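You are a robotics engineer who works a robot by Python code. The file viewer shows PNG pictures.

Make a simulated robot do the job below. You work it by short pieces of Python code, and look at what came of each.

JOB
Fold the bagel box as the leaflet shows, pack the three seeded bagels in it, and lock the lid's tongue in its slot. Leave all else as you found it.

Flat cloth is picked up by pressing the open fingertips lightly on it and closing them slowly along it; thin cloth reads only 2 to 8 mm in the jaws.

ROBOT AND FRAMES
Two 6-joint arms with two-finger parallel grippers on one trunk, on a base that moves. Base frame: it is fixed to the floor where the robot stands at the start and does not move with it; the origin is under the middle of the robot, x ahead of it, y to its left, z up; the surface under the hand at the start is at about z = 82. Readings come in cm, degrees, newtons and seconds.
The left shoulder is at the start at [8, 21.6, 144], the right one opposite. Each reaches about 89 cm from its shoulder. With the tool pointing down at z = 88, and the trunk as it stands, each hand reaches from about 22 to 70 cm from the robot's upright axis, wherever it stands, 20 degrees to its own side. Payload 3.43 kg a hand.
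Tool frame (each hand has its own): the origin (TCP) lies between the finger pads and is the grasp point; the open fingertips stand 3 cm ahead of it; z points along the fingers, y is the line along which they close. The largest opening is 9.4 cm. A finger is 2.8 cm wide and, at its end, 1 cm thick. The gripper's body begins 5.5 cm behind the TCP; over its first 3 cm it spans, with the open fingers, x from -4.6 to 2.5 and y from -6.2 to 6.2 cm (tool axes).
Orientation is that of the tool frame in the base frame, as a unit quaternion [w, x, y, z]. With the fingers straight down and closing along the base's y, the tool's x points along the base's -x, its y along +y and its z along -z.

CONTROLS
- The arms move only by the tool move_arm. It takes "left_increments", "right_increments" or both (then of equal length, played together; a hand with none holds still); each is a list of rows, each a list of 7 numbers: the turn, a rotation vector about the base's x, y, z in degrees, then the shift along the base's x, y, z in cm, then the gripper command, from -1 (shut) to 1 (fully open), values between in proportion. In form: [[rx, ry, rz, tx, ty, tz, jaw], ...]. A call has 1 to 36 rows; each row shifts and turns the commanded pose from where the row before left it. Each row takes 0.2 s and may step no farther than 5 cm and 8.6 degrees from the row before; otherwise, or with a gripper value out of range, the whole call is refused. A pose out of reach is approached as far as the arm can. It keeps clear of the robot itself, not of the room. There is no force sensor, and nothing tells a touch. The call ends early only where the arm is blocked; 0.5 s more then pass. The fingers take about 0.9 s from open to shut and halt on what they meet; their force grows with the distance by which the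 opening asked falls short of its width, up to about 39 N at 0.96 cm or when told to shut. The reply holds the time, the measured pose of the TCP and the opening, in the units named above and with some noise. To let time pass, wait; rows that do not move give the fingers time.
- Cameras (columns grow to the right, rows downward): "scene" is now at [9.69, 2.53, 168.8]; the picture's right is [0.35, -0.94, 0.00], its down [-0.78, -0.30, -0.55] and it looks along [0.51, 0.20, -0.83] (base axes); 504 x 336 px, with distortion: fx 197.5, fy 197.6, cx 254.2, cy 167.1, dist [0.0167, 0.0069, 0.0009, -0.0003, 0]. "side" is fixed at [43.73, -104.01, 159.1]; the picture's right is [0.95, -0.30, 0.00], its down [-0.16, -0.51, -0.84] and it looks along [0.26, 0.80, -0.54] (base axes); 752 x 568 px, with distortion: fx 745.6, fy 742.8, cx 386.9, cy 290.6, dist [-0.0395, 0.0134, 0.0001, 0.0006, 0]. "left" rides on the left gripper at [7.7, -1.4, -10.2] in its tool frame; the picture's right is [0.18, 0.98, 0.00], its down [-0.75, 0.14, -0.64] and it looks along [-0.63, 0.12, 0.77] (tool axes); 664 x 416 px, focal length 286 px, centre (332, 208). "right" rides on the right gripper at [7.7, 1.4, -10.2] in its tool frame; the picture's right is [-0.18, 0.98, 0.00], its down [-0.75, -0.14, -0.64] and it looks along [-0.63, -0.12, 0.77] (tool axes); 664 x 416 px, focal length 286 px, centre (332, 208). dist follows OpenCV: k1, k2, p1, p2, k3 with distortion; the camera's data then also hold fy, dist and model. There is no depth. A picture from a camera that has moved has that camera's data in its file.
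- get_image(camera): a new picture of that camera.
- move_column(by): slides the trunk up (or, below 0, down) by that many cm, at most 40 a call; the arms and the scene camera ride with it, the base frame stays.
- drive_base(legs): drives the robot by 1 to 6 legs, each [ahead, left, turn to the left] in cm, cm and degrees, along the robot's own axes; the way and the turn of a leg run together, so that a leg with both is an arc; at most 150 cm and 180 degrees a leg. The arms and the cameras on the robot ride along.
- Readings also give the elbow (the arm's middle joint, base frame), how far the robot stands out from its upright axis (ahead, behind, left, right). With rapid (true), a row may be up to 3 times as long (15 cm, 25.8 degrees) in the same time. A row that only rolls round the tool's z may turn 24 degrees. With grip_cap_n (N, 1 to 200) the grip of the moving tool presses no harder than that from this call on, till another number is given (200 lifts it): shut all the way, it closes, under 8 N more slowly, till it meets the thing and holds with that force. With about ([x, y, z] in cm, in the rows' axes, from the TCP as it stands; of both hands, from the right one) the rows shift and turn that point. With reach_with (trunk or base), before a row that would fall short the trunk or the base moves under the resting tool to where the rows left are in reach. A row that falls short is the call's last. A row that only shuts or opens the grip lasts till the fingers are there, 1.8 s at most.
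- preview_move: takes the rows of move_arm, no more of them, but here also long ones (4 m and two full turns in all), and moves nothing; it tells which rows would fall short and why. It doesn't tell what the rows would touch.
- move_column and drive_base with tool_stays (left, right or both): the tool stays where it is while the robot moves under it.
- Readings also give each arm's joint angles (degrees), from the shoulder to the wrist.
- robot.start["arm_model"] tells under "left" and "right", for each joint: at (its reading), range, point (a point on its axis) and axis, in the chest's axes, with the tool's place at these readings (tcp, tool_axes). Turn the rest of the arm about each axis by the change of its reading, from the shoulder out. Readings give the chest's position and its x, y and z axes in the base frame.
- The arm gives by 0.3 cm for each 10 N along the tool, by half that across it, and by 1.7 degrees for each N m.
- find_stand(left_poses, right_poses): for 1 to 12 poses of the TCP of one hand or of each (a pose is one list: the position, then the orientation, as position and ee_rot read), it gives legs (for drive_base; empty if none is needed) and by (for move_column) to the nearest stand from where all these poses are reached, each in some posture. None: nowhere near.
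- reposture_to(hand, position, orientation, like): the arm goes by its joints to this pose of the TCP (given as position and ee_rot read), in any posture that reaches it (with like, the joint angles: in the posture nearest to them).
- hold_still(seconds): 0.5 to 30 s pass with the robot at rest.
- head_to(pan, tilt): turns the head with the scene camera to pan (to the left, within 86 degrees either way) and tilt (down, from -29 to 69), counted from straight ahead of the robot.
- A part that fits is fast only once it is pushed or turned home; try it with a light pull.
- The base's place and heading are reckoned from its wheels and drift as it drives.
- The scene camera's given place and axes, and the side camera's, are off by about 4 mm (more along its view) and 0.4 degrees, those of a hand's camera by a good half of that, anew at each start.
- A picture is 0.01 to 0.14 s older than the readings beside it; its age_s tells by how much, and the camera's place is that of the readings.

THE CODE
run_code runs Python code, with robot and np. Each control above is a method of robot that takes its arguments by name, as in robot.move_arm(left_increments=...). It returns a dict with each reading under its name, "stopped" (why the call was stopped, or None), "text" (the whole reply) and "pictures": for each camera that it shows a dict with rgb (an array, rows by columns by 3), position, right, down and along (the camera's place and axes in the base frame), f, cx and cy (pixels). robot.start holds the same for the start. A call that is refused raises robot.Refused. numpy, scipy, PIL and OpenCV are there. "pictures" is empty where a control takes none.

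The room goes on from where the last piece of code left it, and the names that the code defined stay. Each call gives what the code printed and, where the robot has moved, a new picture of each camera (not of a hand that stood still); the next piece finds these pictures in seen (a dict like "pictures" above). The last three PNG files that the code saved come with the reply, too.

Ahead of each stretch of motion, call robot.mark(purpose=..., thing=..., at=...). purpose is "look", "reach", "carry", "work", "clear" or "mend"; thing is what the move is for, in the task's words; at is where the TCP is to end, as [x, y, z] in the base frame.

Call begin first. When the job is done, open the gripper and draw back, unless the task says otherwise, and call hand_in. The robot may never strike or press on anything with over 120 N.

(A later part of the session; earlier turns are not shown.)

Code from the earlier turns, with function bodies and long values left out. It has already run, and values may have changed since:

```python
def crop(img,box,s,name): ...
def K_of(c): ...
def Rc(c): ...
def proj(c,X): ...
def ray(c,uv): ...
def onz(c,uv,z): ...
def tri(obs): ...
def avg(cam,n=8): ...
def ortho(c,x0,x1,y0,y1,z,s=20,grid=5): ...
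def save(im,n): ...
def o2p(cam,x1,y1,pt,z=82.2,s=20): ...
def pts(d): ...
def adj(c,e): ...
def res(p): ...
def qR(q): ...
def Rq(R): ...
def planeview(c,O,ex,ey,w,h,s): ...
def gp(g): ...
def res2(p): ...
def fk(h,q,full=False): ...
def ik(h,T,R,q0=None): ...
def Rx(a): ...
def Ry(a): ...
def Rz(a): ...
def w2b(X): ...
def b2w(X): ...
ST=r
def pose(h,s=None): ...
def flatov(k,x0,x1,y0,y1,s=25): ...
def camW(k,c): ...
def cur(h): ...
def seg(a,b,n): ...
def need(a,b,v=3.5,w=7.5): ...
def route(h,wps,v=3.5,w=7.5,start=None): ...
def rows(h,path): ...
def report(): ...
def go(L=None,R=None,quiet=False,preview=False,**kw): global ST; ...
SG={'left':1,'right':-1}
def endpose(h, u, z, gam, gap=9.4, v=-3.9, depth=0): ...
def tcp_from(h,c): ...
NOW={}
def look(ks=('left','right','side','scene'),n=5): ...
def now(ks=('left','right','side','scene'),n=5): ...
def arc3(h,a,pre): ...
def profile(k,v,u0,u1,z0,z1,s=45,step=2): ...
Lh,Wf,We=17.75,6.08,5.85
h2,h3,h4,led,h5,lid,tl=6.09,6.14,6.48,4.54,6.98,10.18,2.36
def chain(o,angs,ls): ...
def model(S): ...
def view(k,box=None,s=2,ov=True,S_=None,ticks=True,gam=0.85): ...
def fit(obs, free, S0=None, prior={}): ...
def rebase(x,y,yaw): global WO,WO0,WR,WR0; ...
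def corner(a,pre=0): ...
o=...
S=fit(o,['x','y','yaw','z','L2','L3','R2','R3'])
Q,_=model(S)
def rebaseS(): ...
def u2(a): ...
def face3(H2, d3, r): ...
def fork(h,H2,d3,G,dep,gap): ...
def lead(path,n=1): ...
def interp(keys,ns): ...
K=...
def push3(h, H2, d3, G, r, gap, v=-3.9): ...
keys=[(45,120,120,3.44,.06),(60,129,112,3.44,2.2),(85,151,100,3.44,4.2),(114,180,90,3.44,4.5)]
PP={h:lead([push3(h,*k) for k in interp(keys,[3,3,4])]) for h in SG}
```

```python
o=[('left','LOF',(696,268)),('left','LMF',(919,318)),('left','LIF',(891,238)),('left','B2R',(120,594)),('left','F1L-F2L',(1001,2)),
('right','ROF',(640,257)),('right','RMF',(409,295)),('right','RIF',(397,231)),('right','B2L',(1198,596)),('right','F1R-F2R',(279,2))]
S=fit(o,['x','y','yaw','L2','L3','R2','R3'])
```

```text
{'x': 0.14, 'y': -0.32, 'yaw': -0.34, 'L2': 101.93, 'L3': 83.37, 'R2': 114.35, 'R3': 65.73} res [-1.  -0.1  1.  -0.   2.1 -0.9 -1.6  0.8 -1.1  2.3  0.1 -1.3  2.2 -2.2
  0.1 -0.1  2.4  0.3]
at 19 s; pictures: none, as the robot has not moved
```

```python
rebaseS()
def back3(h,H2,d3,r,gap=4.5,v=-4.0,G=90):
    # the back edge of the outer fingertip bears on panel 3 at r
    q=face3(H2,d3,r)-0.9*u2(G-90)
    return endpose(h,*q,90-G,gap,v=v)
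K={'left':[(102,185.3,3.45),(112,199,3.55),(118,219,3.75),(113,235,4.0),(101,245,4.3)],'right':[(114.3,180,2.85),(116,197,3.1),(117,219,3.5),(112,235,3.9),(101,245,4.3)]}
for h in K: print(back3(h,*K[h][0])[0].round(2),cur(h)[0].round(2))
PP={h:[back3(h,*k) for k in interp(K[h],[2,2,2,3])] for h in K}
robot.mark(purpose='work',thing='inner end panels (step 3)',at=list(w2b(PP['left'][-1][0])))
go(PP['left'],PP['right'])
now(); S.update(L2=101,R2=101,L3=144,R3=144)
save(view('left',(250,30,560,290),4),'a.png'); save(view('right',(100,30,410,290),4),'b.png'); save(view('side',(200,170,420,370),5),'c.png')
```

```text
[-4.    9.88  9.04] [-4.1   9.88  8.96]
[-4.   -9.24  8.95] [-3.99 -9.29  8.96]
t 21.3 chest [10.31, 12.58, 143.94]
left at [-4.   11.    6.16] err [ 0.   -0.44  0.79] rot err [ 0.2 -0.5  0. ] gap 4.42 / 4.5 q [-15.2, 17.2, 0.0, 75.8, -0.3, -92.8, 15.0]
right at [ -4.13 -11.12   6.43] err [-0.13  0.32  1.06] rot err [-0.  -0.5  0.3] gap 4.42 / 4.5 q [-11.5, 15.9, 0.0, 78.2, 0.0, -93.8, 11.3]
left tcp [-4.1  11.17  6.11] err [-0.1  -0.27  0.74] rot [ 0.27 -0.53 -0.09] tip+y [-4.07 13.39  3.12] tip-y [-4.07  8.97  3.1 ]
right tcp [ -4.08 -11.11   6.29] err [-0.08  0.33  0.92] rot [-0.01 -0.54  0.13] tip+y [-4.05 -8.9   3.29] tip-y [ -4.04 -13.32   3.29]
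at 21 s; pictures: scene, right, left, side, a.png, b.png, c.png
```

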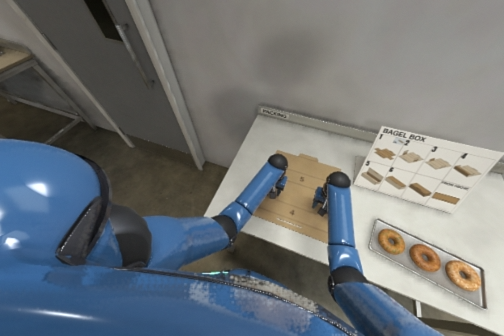

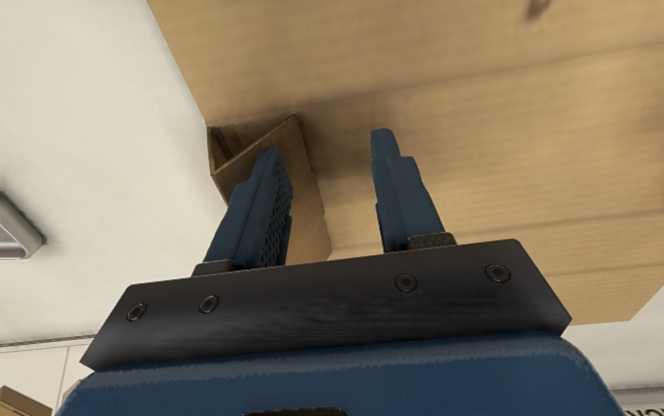

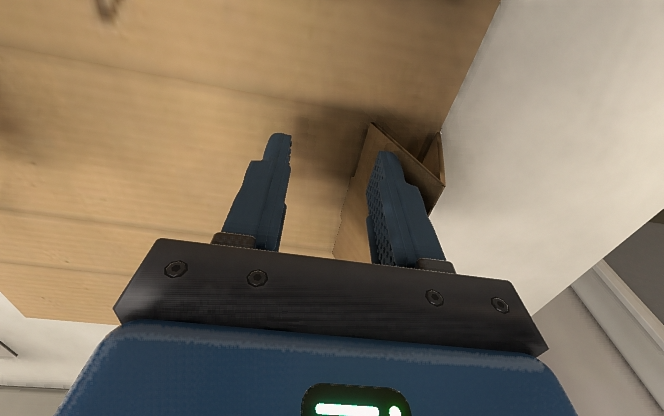

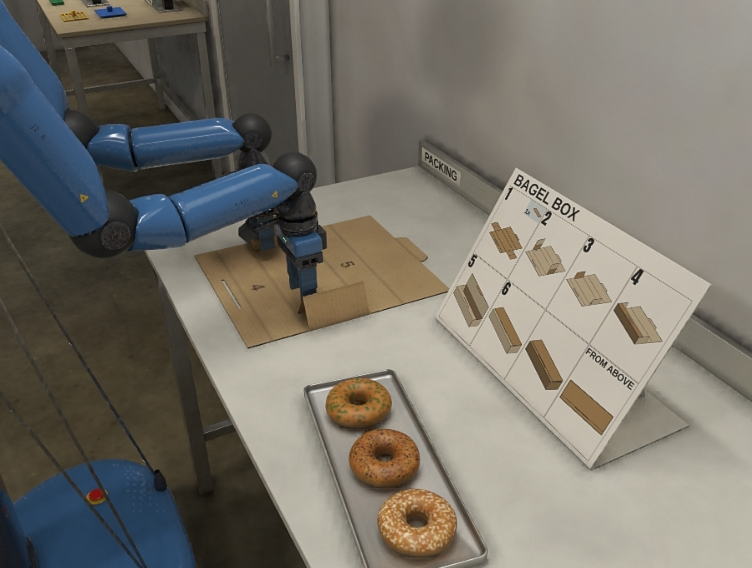

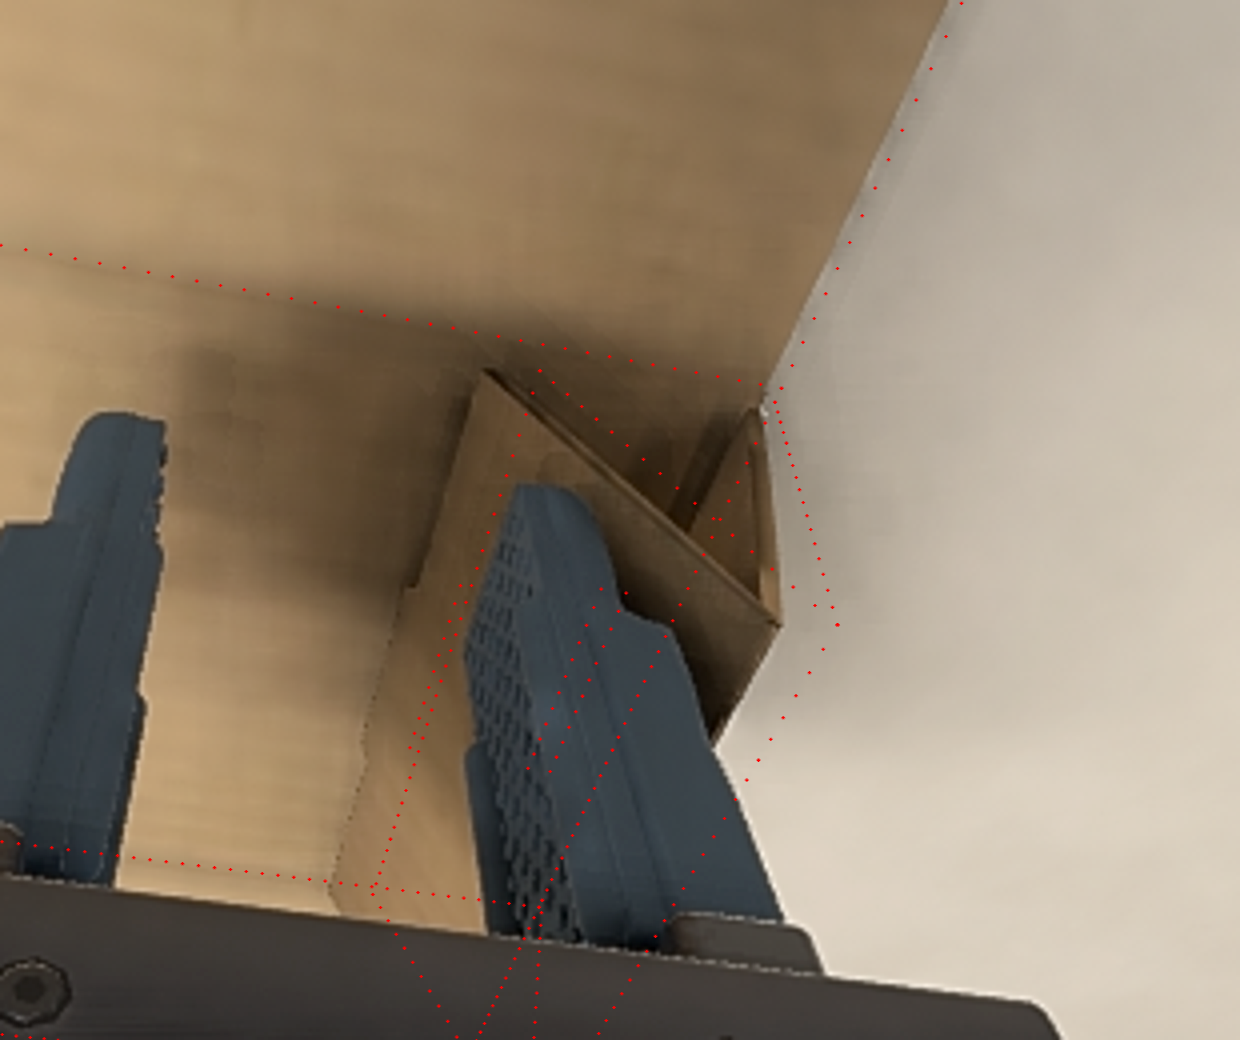

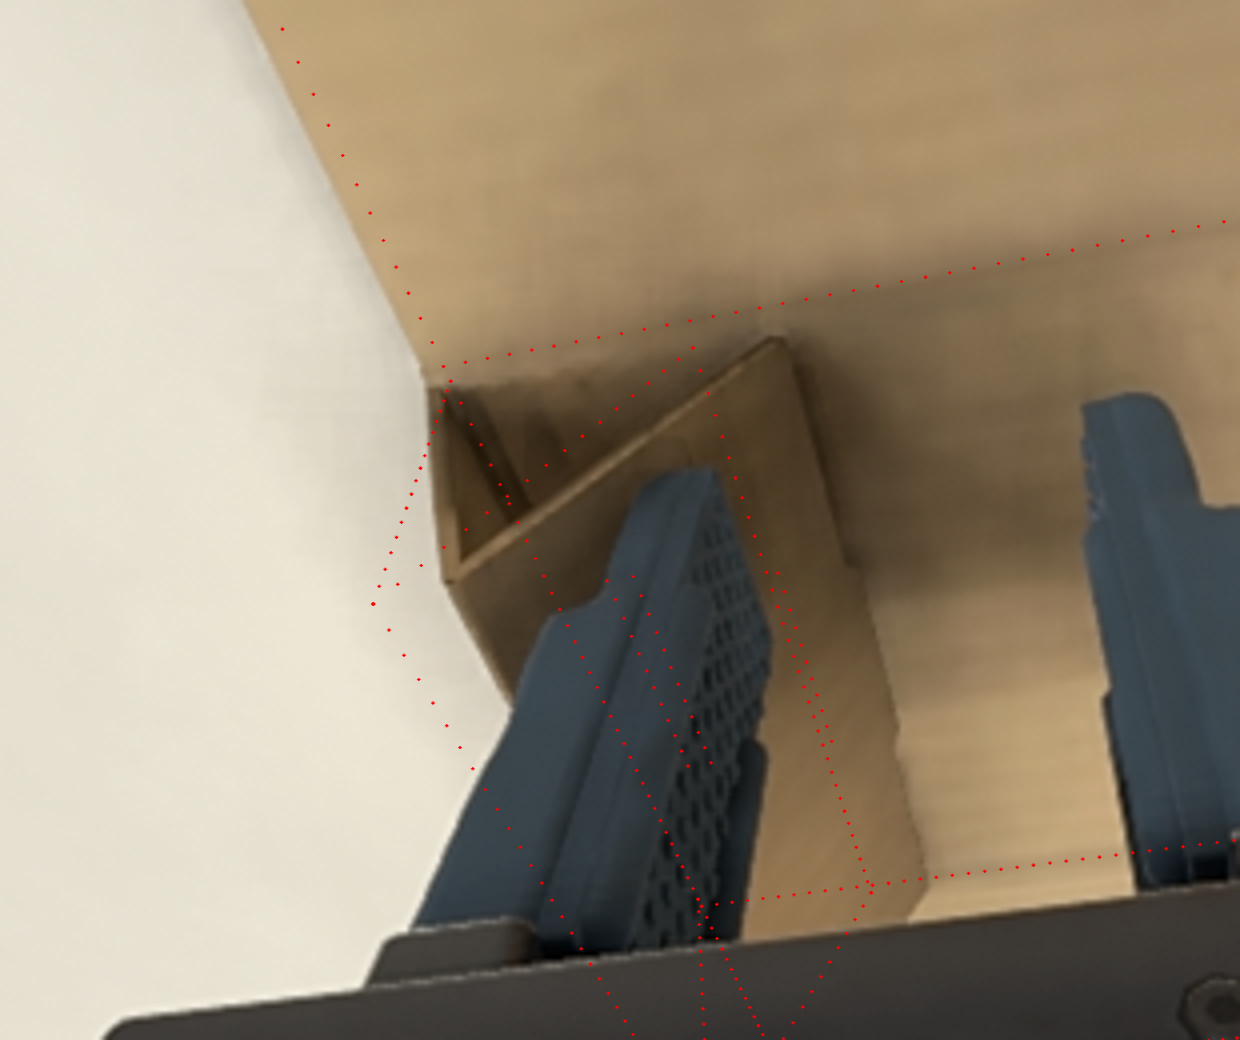

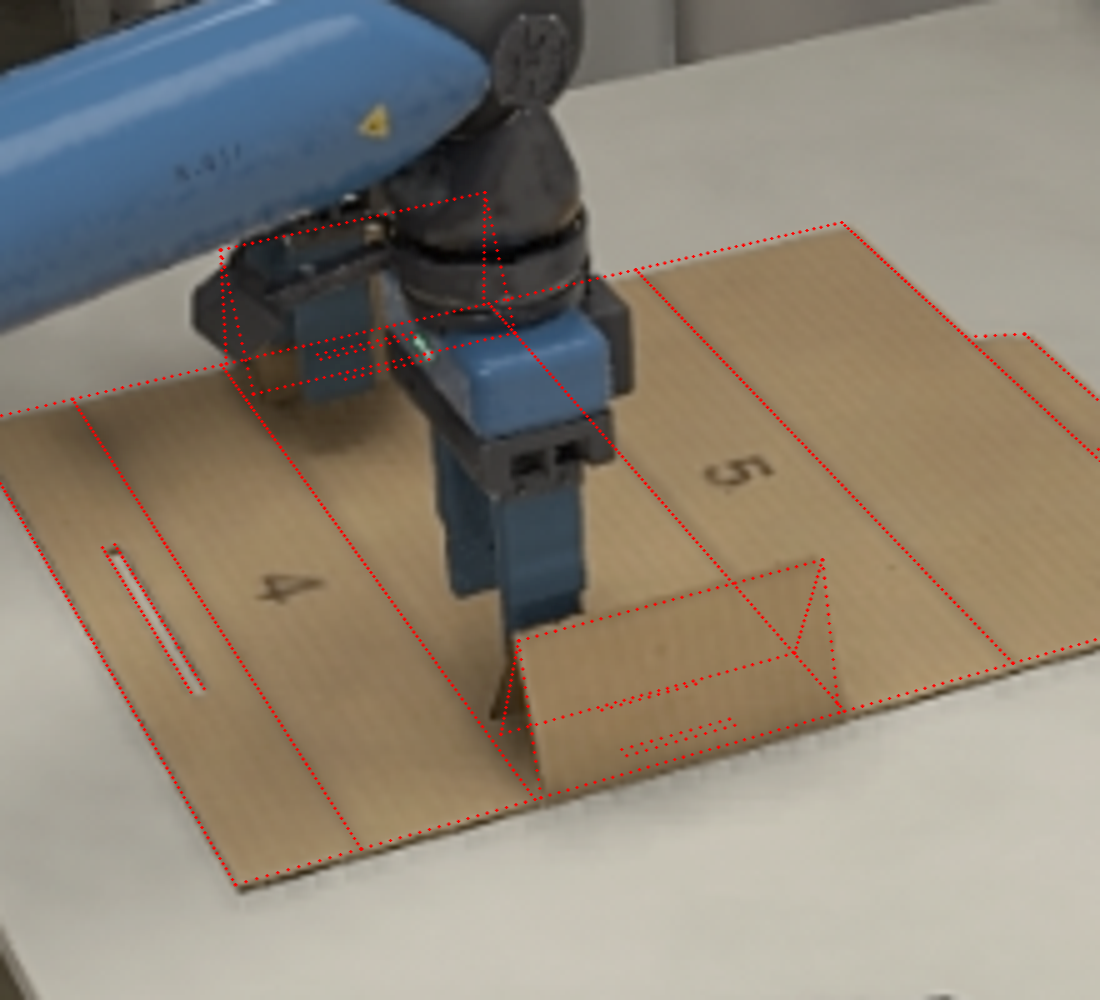

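```python
o=[('left','LOF',(490,368)),('left','LMF',(764,603)),('left','LIF',(752,410)),('left','F0L-F1L',(948,2)),('left','LOB',(333,888)),
('right','ROF',(772,335)),('right','RMF',(460,562)),('right','RIF',(444,392)),('right','F0R-F1R',(245,2)),('right','ROB',(922,878))]
S=fit(o,['x','y','yaw','z','L2','L3','R2','R3'])
for h,n in (('left','L'),('right','R')):
    x,R=NOW[h]; b=x+R@[0,SG[h]*(2.21+.9),3]; b=np.array([abs(b[1]-S['y']),b[2]-S['z']]); ap=face3(S[n+'2'],S[n+'2']+S[n+'3'],0); d=S[n+'2']+S[n+'3']
    print(h,b.round(2),'r',(b-ap)@u2(d),'off',(b-ap)@u2(d-90),'tab',face3(S[n+'2'],d,6.41).round(2))
```

```text
{'x': 0.1, 'y': -0.25, 'yaw': -0.15, 'z': -0.1, 'L2': 105.91, 'L3': 139.3, 'R2': 111.54, 'R3': 130.82} res [-0.7 -1.1 -0.3  2.4  0.6 -1.2  1.5  0.8 -0.7 -0.  -1.4  0.6  3.  -1.2
 -2.1 -1.7  0.1 -0.2]
left [14.54  3.23] r 3.216154641710663 off 0.01252414733659573 tab [13.21  0.32]
right [13.98  3.39] r 2.902234683877268 off 0.016197118380716125 tab [12.36  0.28]
at 21 s; pictures: none, as the robot has not moved
```

```python
rebaseS()
PP={h:route(h,[endpose(h,13.5,4.2,0,4.5,v=-4)+(2,),endpose(h,15,7.3,0,6,v=-4)+(2,),endpose(h,19.3,7.3,0,7,v=-4)+(2,)]) for h in SG}
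robot.mark(purpose='reach',thing='doubled end walls',at=list(w2b(PP['left'][-1][0])))
go(PP['left'],PP['right'])
now(); S.update(L2=92,R2=92,L3=120,R3=115)
save(view('left',(200,0,510,260),4),'a.png'); save(view('right',(150,0,460,260),4),'b.png'); save(view('side',(200,170,420,370),5),'c.png')
```

```text
t 23.0 chest [10.72, 12.62, 144.0]
left at [-4.19 15.69 10.38] err [-0.19 -0.11  0.08] rot err [-0.  -0.1  0.2] gap 6.99 / 7.0 q [-9.7, 15.5, 0.0, 86.1, -0.1, -101.4, 9.6]
right at [ -4.27 -15.72  10.46] err [-0.27  0.08  0.16] rot err [ 0.   0.  -0.2] gap 7.02 / 7.0 q [-5.2, 14.6, 0.0, 87.5, 0.1, -102.2, 5.7]
left tcp [-3.96 15.77 10.18] err [ 0.04 -0.03 -0.12] rot [ 0.2  -0.15  0.06] tip+y [-3.96 19.28  7.2 ] tip-y [-3.95 12.29  7.17]
right tcp [ -4.11 -15.74  10.3 ] err [-0.11  0.06 -0.  ] rot [ 0.17 -0.04 -0.25] tip+y [ -4.1  -12.22   7.31] tip-y [ -4.13 -19.24   7.29]
at 23 s; pictures: scene, right, left, side, a.png, b.png, c.png
```

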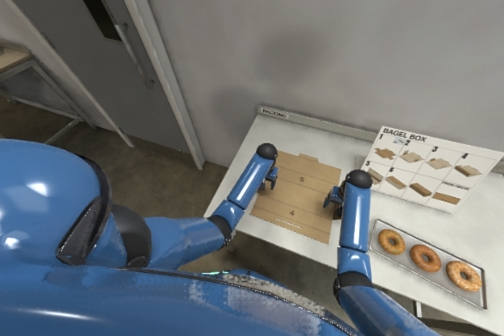

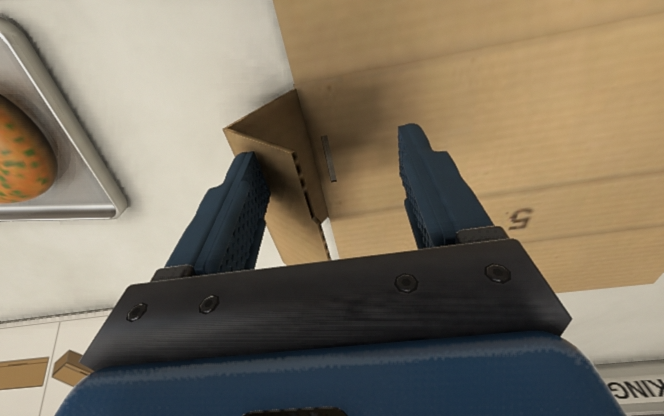

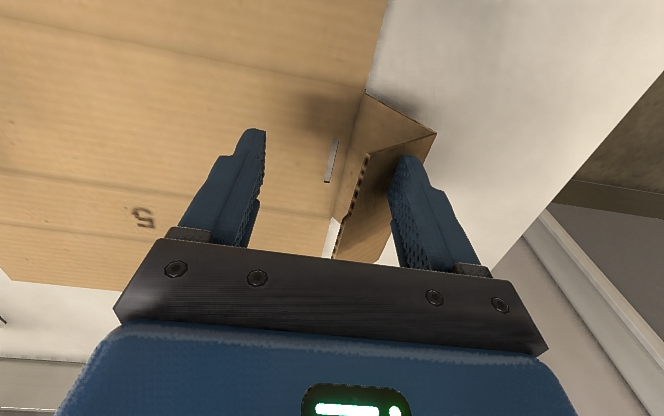

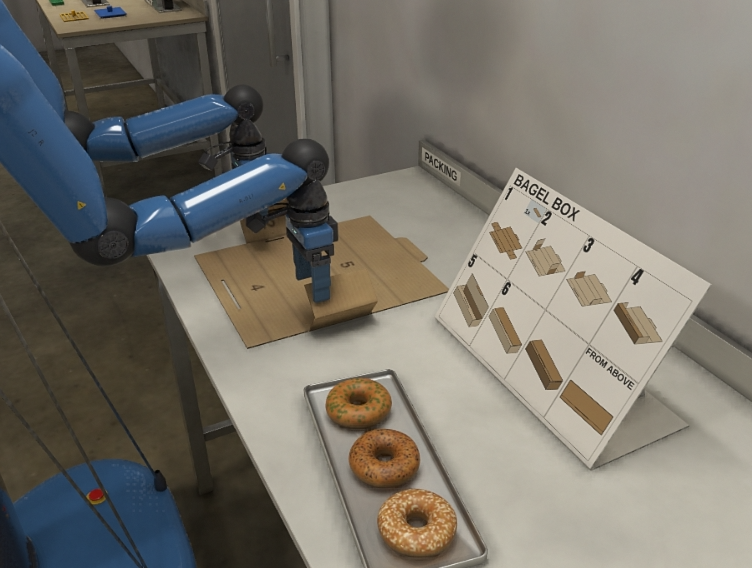

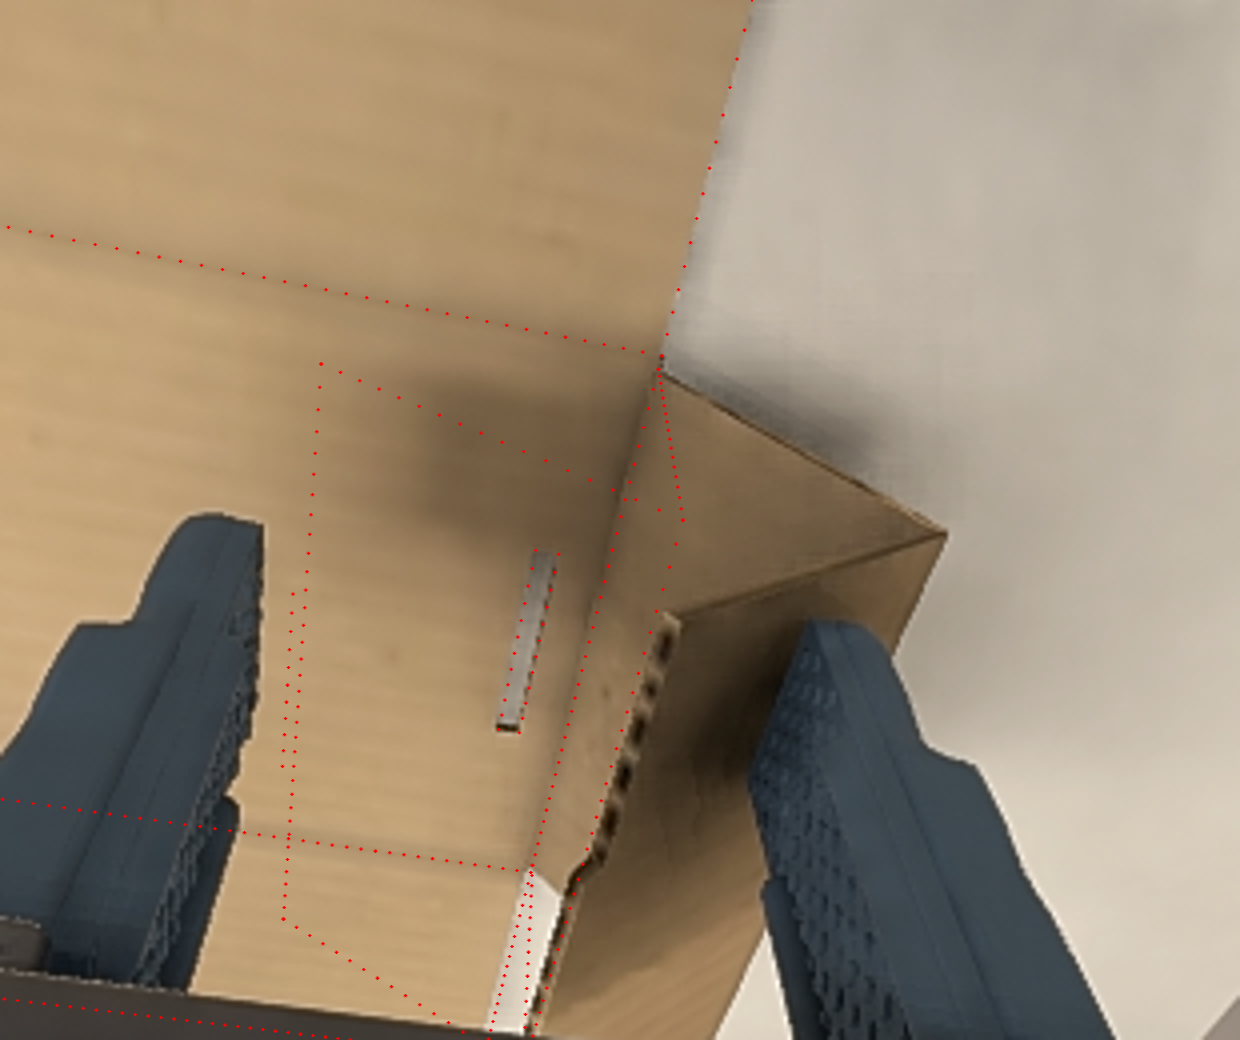

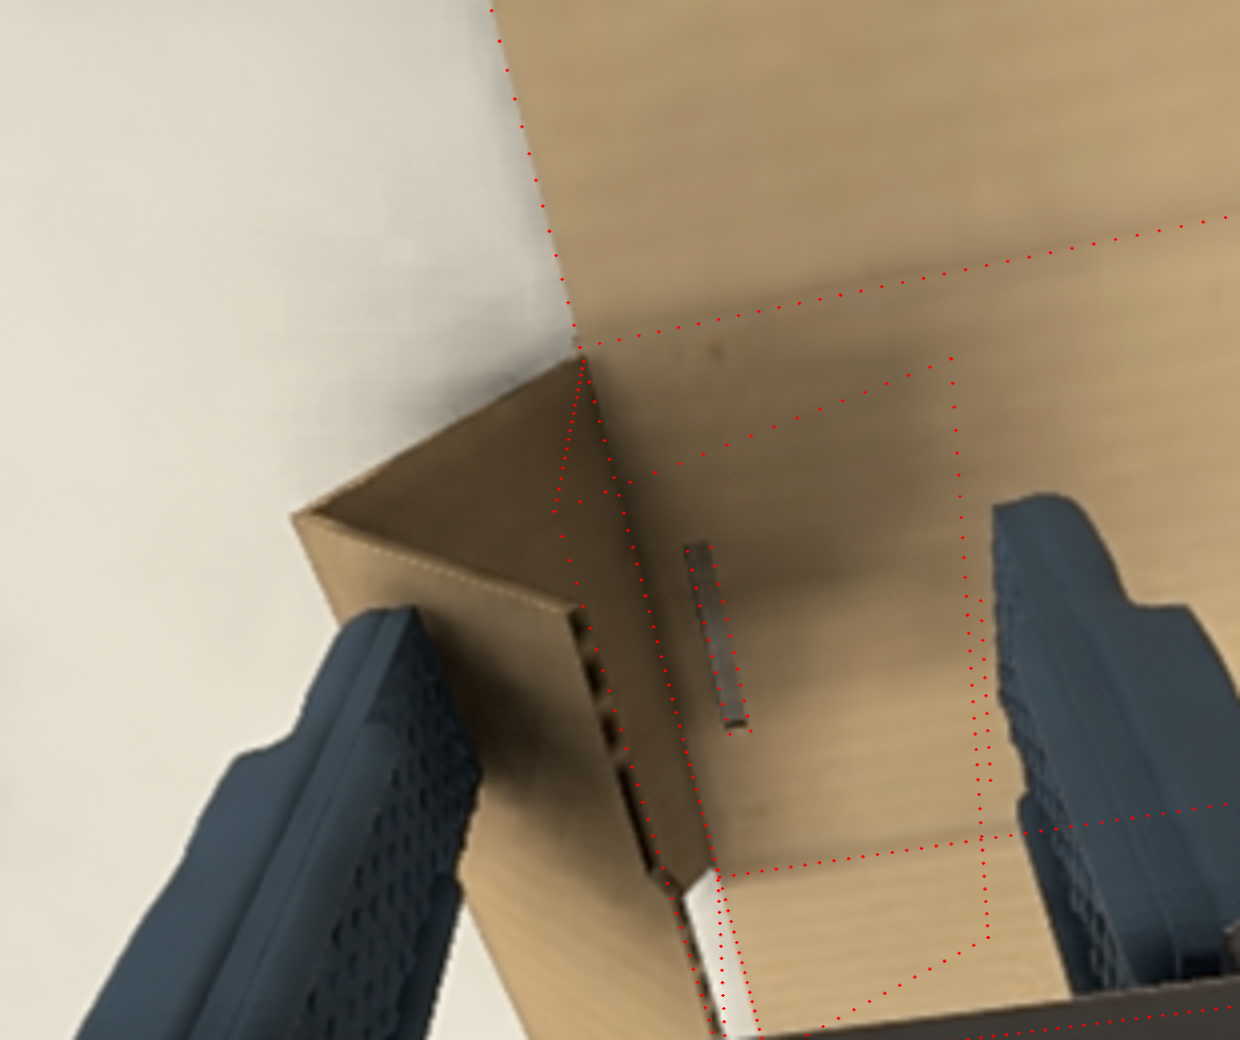

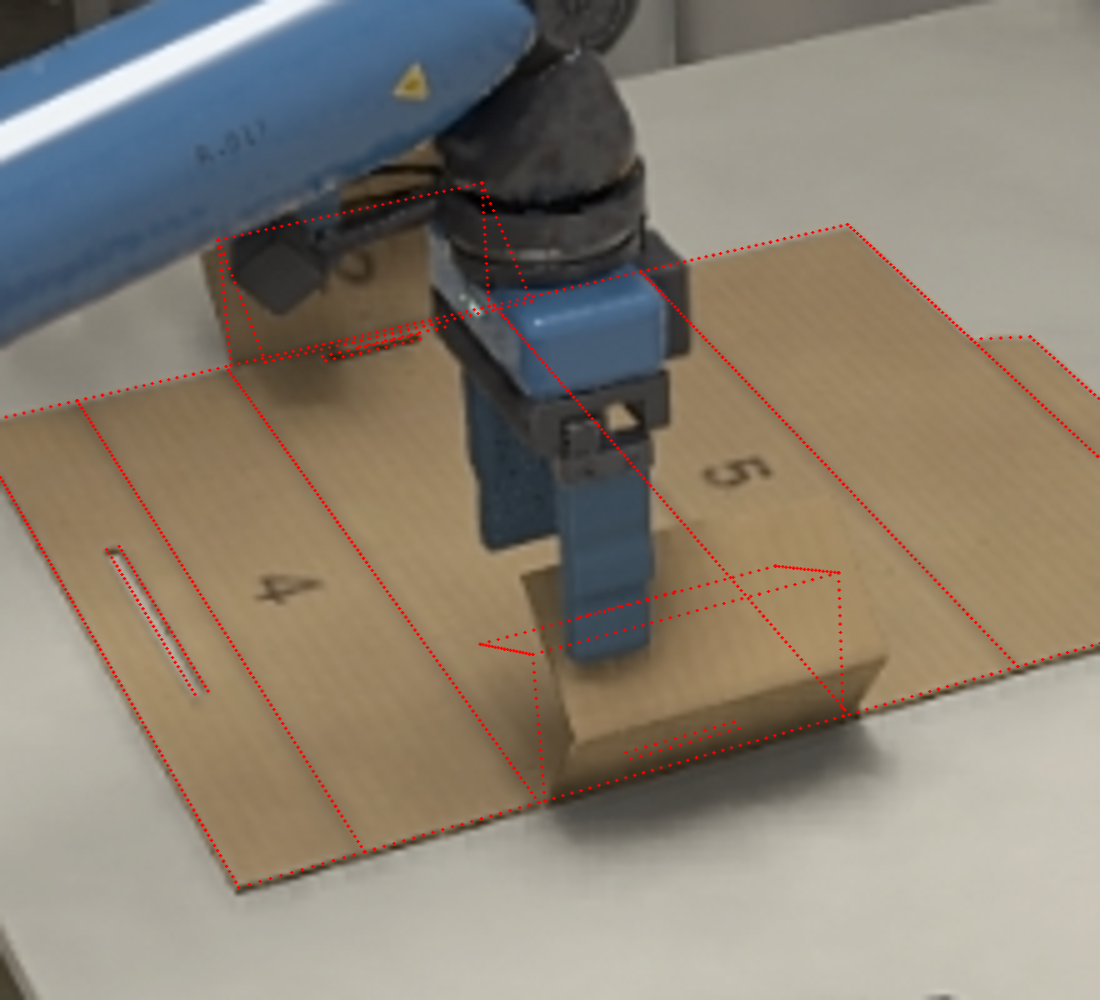

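```python
o=[('left','LOF',(666,610)),('left','LMF',(925,531)),('left','LIF',(660,374)),('left','F0L-F1L',(752,2)),('left','LIB',(529,868)),('left','LsBi',(497,731)),
('right','ROF',(584,605)),('right','RMF',(312,511)),('right','RIF',(584,354)),('right','F0R-F1R',(492,2)),('right','RIB',(718,868)),('right','RsBi',(748,727))]
S.update(L2=50,R2=50,L3=100,R3=100)
S=fit(o,['x','y','yaw','z','L2','L3','R2','R3'])
def contact():
  for h,n in (('left','L'),('right','R')):
    x,R=NOW[h]; g=ST[h+'_finger_gap']; b=x+R@[0,SG[h]*(g/2),3]; b=np.array([abs(b[1]-S['y']),b[2]-S['z']]); ap=face3(S[n+'2'],S[n+'2']+S[n+'3'],0); d=S[n+'2']+S[n+'3']
    print(h,'pad edge',b.round(2),'r %.2f off %.2f'%((b-ap)@u2(d),(b-ap)@u2(d-90)),'tab',face3(S[n+'2'],d,6.41).round(2),'apex',ap.round(2))
contact()
```

```text
{'x': 0.09, 'y': -0.01, 'yaw': -0.29, 'z': -0.3, 'L2': 50.35, 'L3': 87.86, 'R2': 53.95, 'R3': 82.61} res [-1.   1.5  2.3 -0.1 -1.3 -0.1  0.3  0.  -1.6 -0.2 -0.9  0.4  0.6 -0.9
  0.6  0.5  0.2 -0.8 -0.6 -1.7  0.3 -1. ]
left pad edge [19.29  7.5 ] r 3.49 off 0.18 tab [16.99  9.31] apex [21.77  5.04]
right pad edge [19.23  7.59] r 3.22 off 0.15 tab [16.82  9.68] apex [21.47  5.27]
at 23 s; pictures: none, as the robot has not moved
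```

```python
S['z']=0; rebaseS()
PP={h:route(h,[endpose(h,20.3,9.2,20,7,v=-4)+(3,),endpose(h,23.7,6.9,45,7,v=-4)+(4,)]) for h in SG}
go(PP['left'],PP['right'],preview=True)
robot.mark(purpose='mend',thing='end walls',at=list(w2b(PP['left'][-1][0])))
go(PP['left'],PP['right'])
now()
save(view('left',(200,0,510,260),4),'a.png'); save(view('right',(150,0,460,260),4),'b.png'); save(view('side',(200,170,420,370),5),'c.png')
```

```text
every row is in reach
t 25.0 chest [10.73, 12.63, 144.0]
left at [-4.14 23.26 11.57] err [-0.14 -0.09  0.07] rot err [ 0.3 -0.2  0.1] gap 6.99 / 7.0 q [17.8, 19.0, 0.0, 72.5, 43.7, -103.8, -12.3]
right at [ -4.14 -23.19  11.54] err [-0.14  0.16  0.04] rot err [ 0.2  0.  -0.1] gap 7.02 / 7.0 q [22.2, 19.9, 0.0, 71.1, 43.3, -105.8, -15.0]
left tcp [-4.11 23.26 11.6 ] err [-0.11 -0.08  0.1 ] rot [ 0.18 -0.22 -0.06] tip+y [-4.09 23.63  7.01] tip-y [-4.11 18.67 11.93]
right tcp [ -4.17 -23.23  11.33] err [-0.17  0.11 -0.17] rot [ 0.21 -0.14 -0.14] tip+y [ -4.16 -18.63  11.7 ] tip-y [ -4.16 -23.58   6.72]
at 25 s; pictures: scene, right, left, side, a.png, b.png, c.png
```

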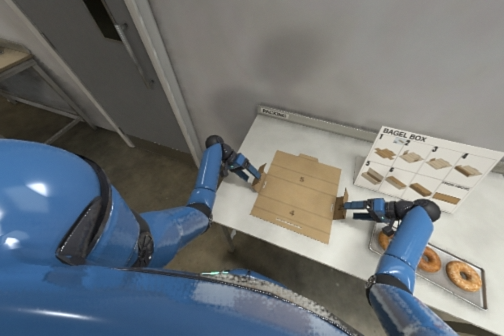

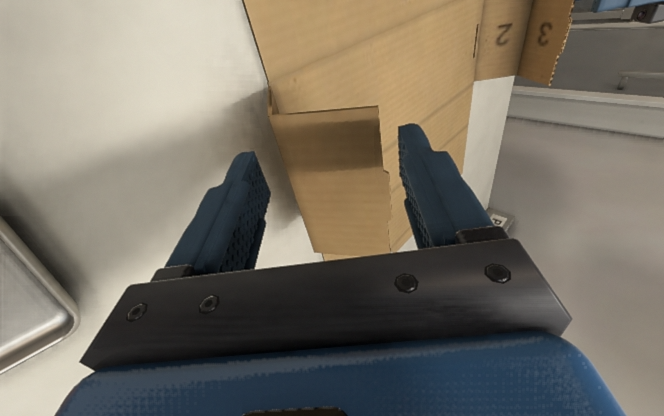

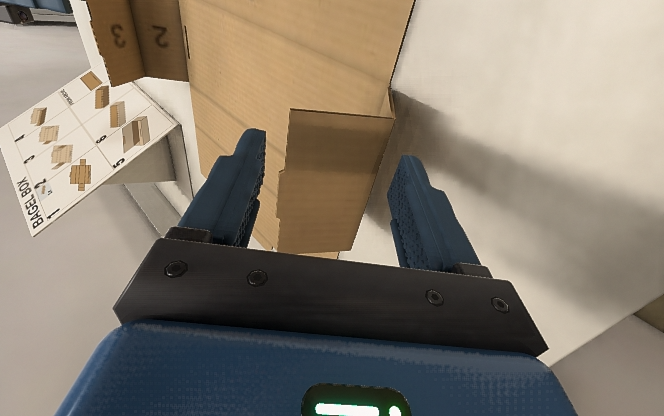

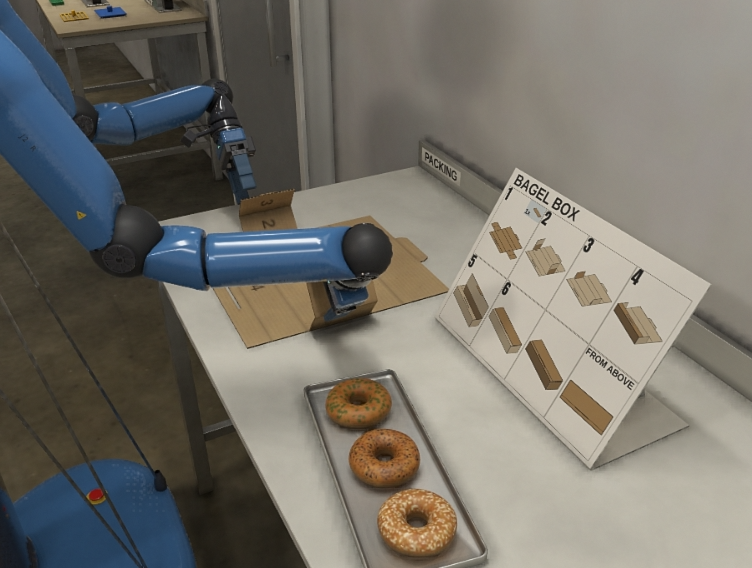

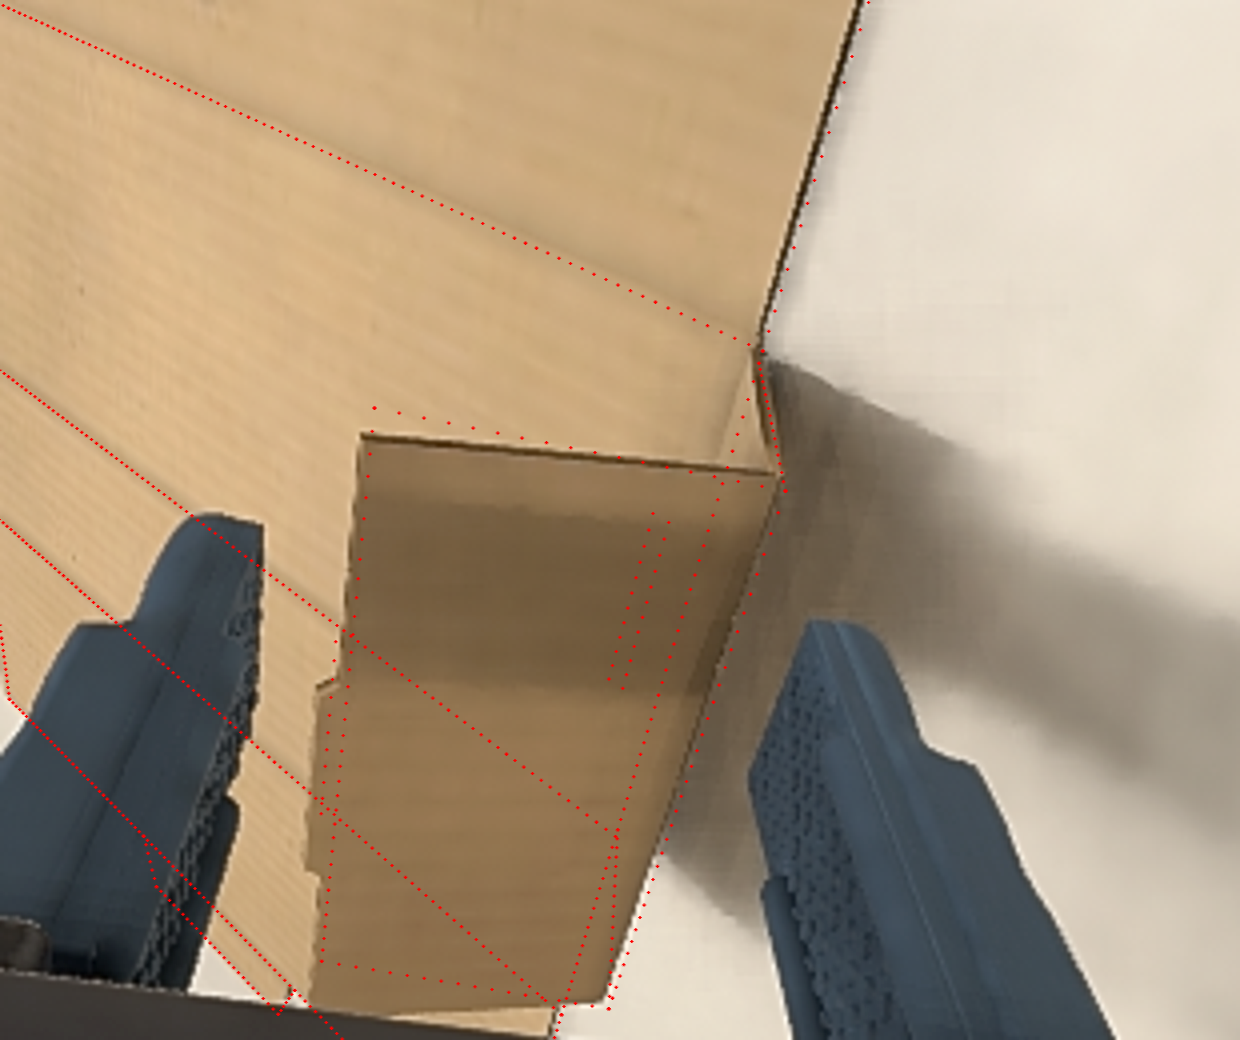

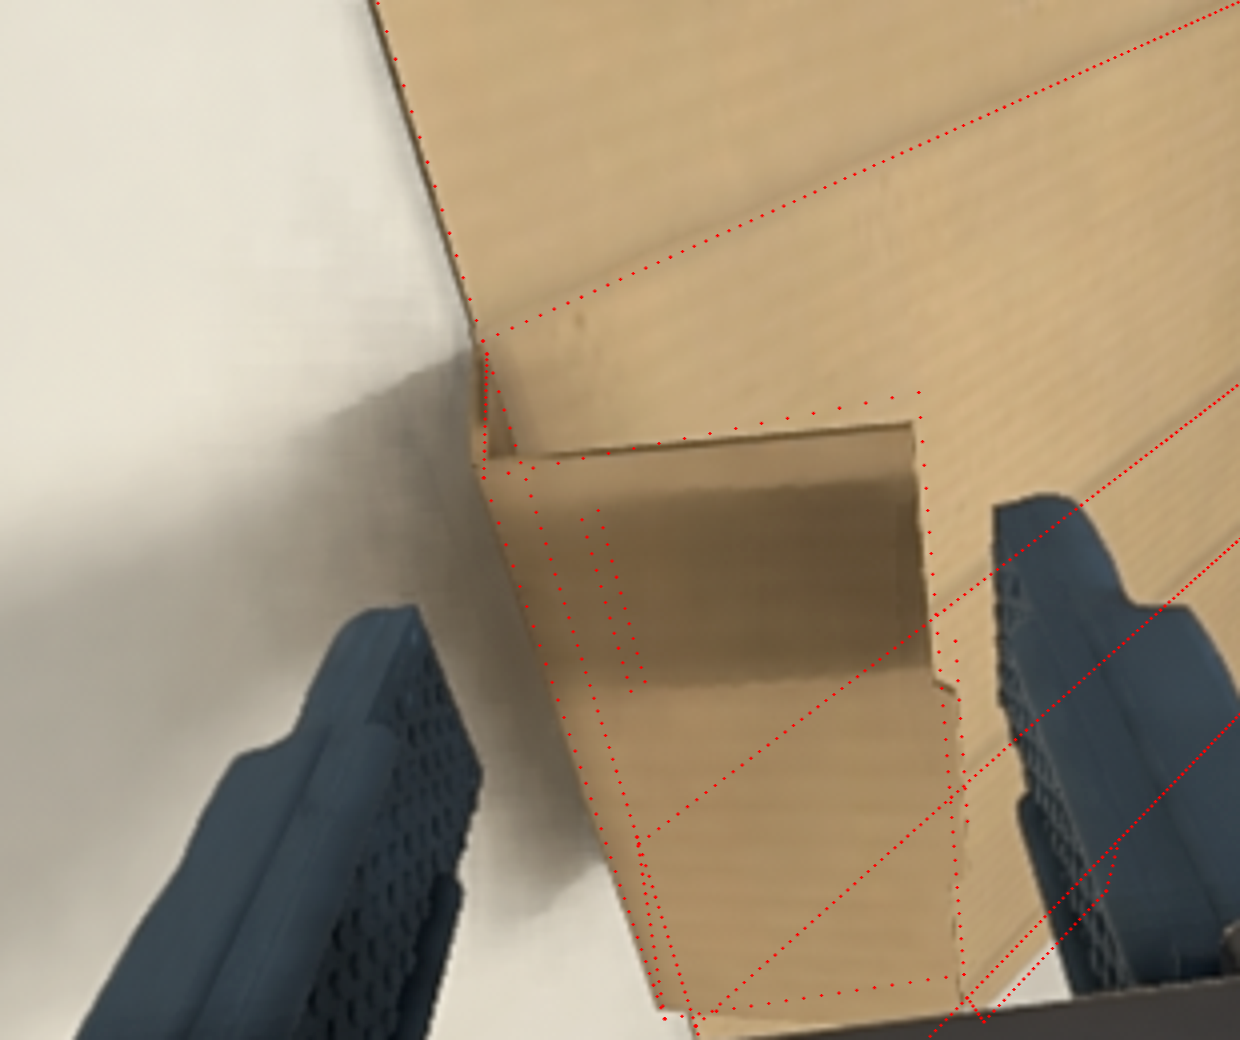

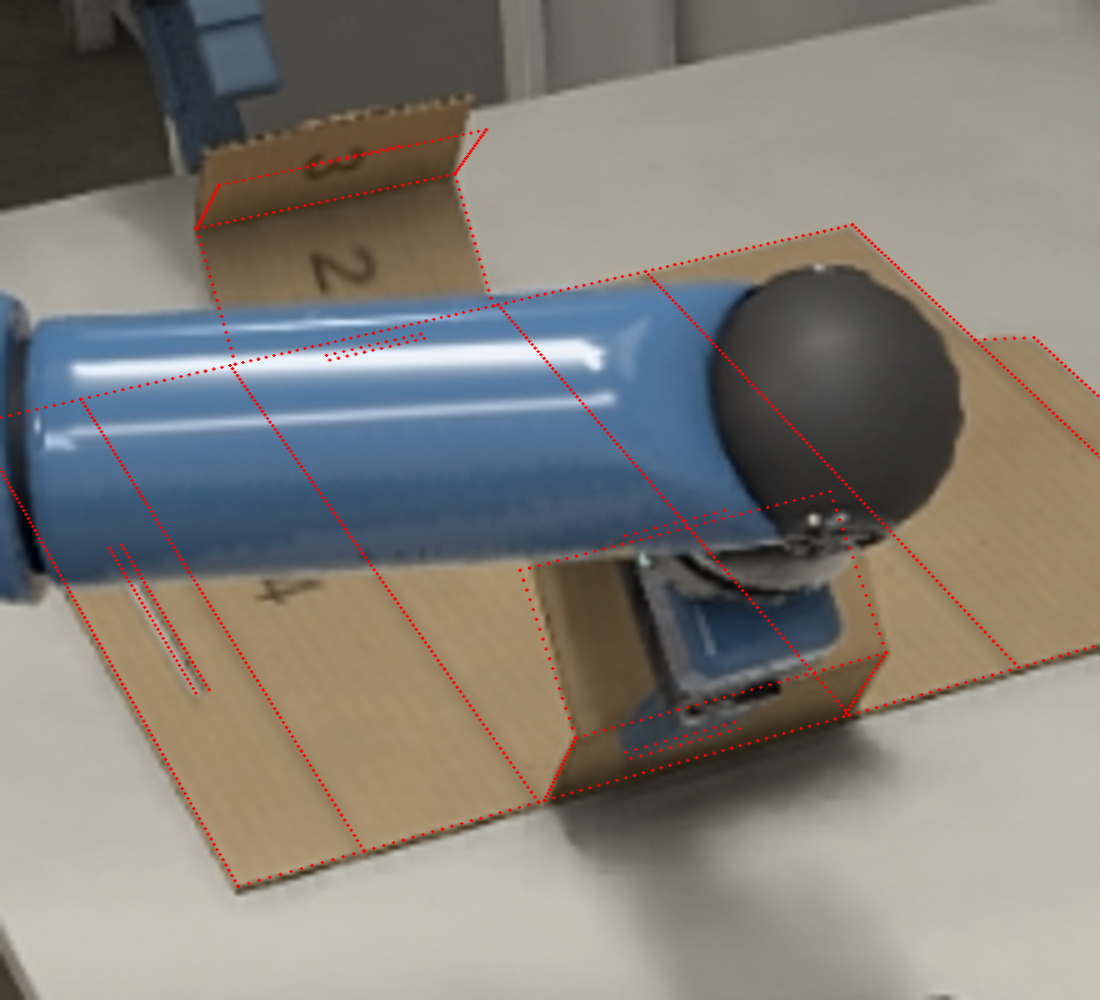

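```python
o=[('left','LOF',(362,432)),('left','LMF',(765,468)),('left','LIF',(752,355)),('left','F0L-F1L',(855,2)),('left','LMB',(598,995)),
('right','ROF',(912,421)),('right','RMF',(488,457)),('right','RIF',(486,350)),('right','F0R-F1R',(378,2)),('right','RMB',(668,1003)),
('side','LOF',(205,152)),('side','LOB',(470,97)),('side','LMF',(198,228)),('side','LMB',(456,175)),('side','F2R',(240,885)),('side','B2L',(853,226))]
S=fit(o,['x','y','yaw','L2','L3','R2','R3']); contact()
save(view('left',(0,60,200,250),6,ov=False),'a.png')
```

```text
{'x': -0.21, 'y': -0.09, 'yaw': -0.06, 'L2': 52.18, 'L3': 70.93, 'R2': 55.02, 'R3': 65.51} res [-2.1  0.2  1.7  1.4  1.6 -1.  -1.6  0.   0.7  3.   0.9 -1.7  1.2 -1.8
 -1.9  0.9 -1.   2.3 -0.2 -0.3  0.3 -0.2 -1.   0.2 -0.8 -0.2 -1.6  0.7
 -0.8  0. ]
left pad edge [23.71  7.01] r 0.45 off 2.76 tab [18.15 10.49] apex [21.65  5.12]
right pad edge [23.49  6.72] r 0.18 off 2.51 tab [18.16 10.81] apex [21.41  5.29]
at 25 s; pictures: a.png
```

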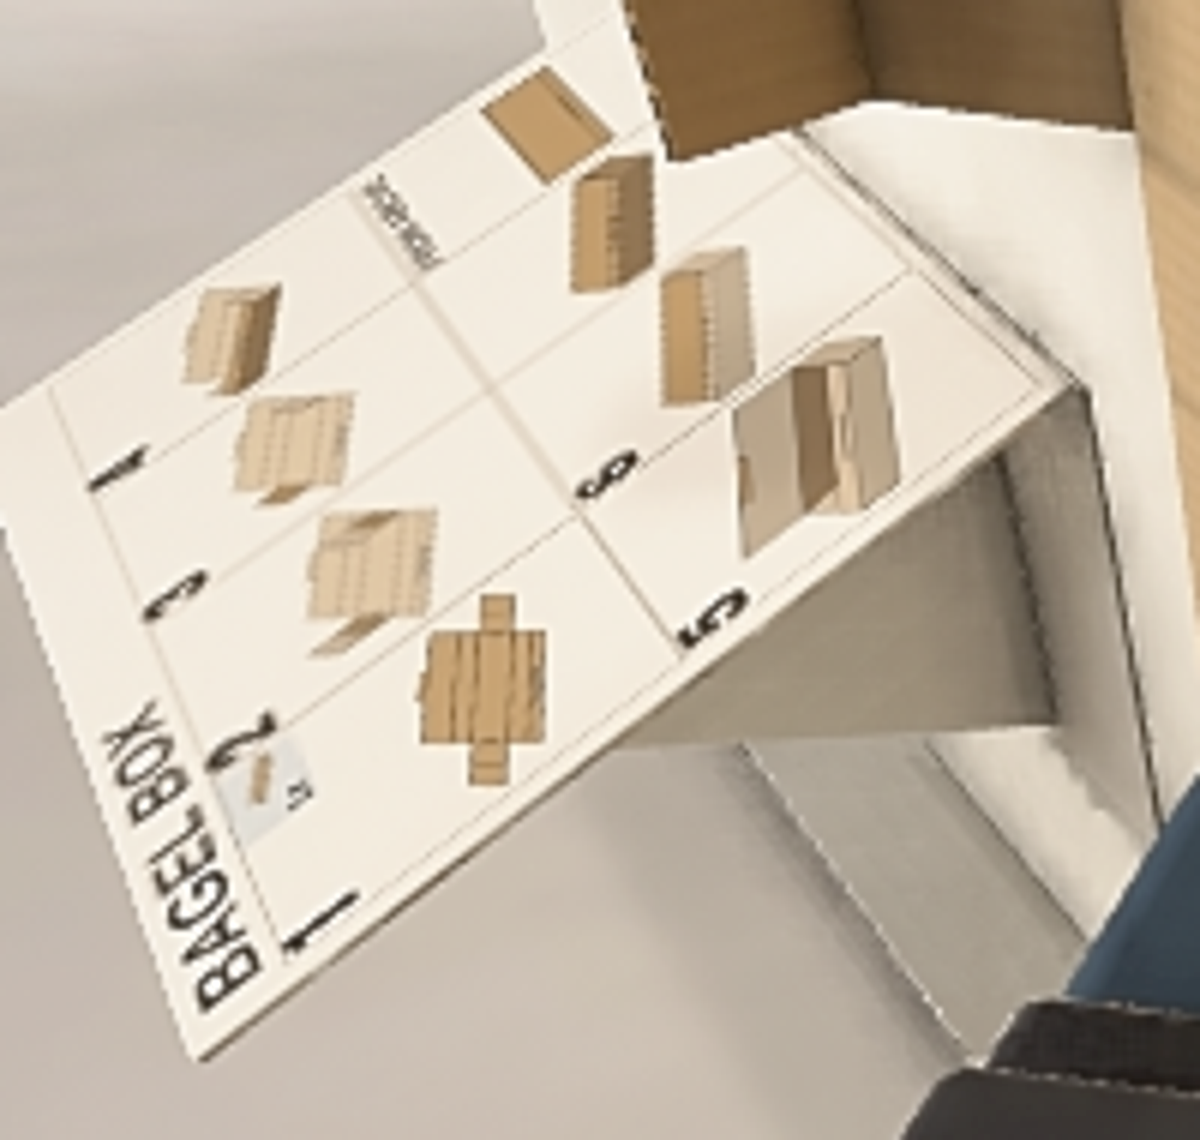

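```python
S['x']*=.5; rebaseS()
def clamp(h,H2,d3,gam,clear=0,r=5.1,v=-4.0,off=0,gmax=7):
    q=face3(H2,d3,r)+off*u2(d3-90); e=u2(-gam)     # from inner to outer finger
    n=u2(H2-90); g=(0.2+clear-(q-[Lh,.2])@n)/(e@n); g=min(g,gmax) if g>0 else gmax
    return endpose(h,*(q+g*e),gam,g,v=v)
PP={}
for h,n in (('left','L'),('right','R')):
    a,b=S[n+'2'],S[n+'2']+S[n+'3']
    keys=[(a,b,45,1.5),(75,160,38,1.0),(90,195,27,.5),(88,226,14,.05),(81,240,12,0),(77,246,13,0)]
    PP[h]=route(h,[clamp(h,a,b,45,2,off=1.4)+(2,),clamp(h,a,b,45,2)+(1,)])+[clamp(h,*k) for k in interp(keys,[3,3,4,3,3])]
    PP[h]=lead(PP[h])
for x,R,g in PP['left']: print((x+R@[0,g/2,3]).round(2),(x+R@[0,-g/2,3]).round(2),round(g,2))
go(PP['left'],PP['right'],preview=True)
```

```text
[-3.96 24.15  6.29] [-3.96 19.52 10.92] 6.55
[-4.   24.83  5.37] [-4.   19.88 10.32] 7.0
[-4.   23.67  4.59] [-4.   19.02  9.24] 6.58
[-4.   22.2   4.69] [-4.   17.29  9.22] 6.68
[-4.   21.03  4.35] [-4.   15.84  8.76] 6.8
[-4.   19.94  3.85] [-4.   14.63  7.99] 6.74
[-4.   19.29  3.38] [-4.   13.85  7.09] 6.59
[-4.   18.75  2.86] [-4.   13.27  6.11] 6.37
[-4.   18.21  2.39] [-4.   13.02  5.04] 5.83
[-4.   18.08  2.28] [-4.   13.3   4.38] 5.23
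[-4.   17.96  2.15] [-4.   13.66  3.76] 4.58
[-4.   17.83  2.03] [-4.   14.11  3.19] 3.9
[-4.   17.8   1.88] [-4.   14.53  2.69] 3.36
[-4.   17.82  1.74] [-4.   15.1   2.39] 2.8
[-4.   17.84  1.62] [-4.   15.68  2.1 ] 2.22
[-4.   18.01  1.47] [-4.   16.12  1.87] 1.94
[-4.   18.03  1.4 ] [-4.   16.41  1.75] 1.66
[-4.   18.04  1.34] [-4.   16.71  1.64] 1.37
[-4.   18.2   1.25] [-4.   16.86  1.56] 1.37
every row is in reach
at 25 s; pictures: scene, side
```

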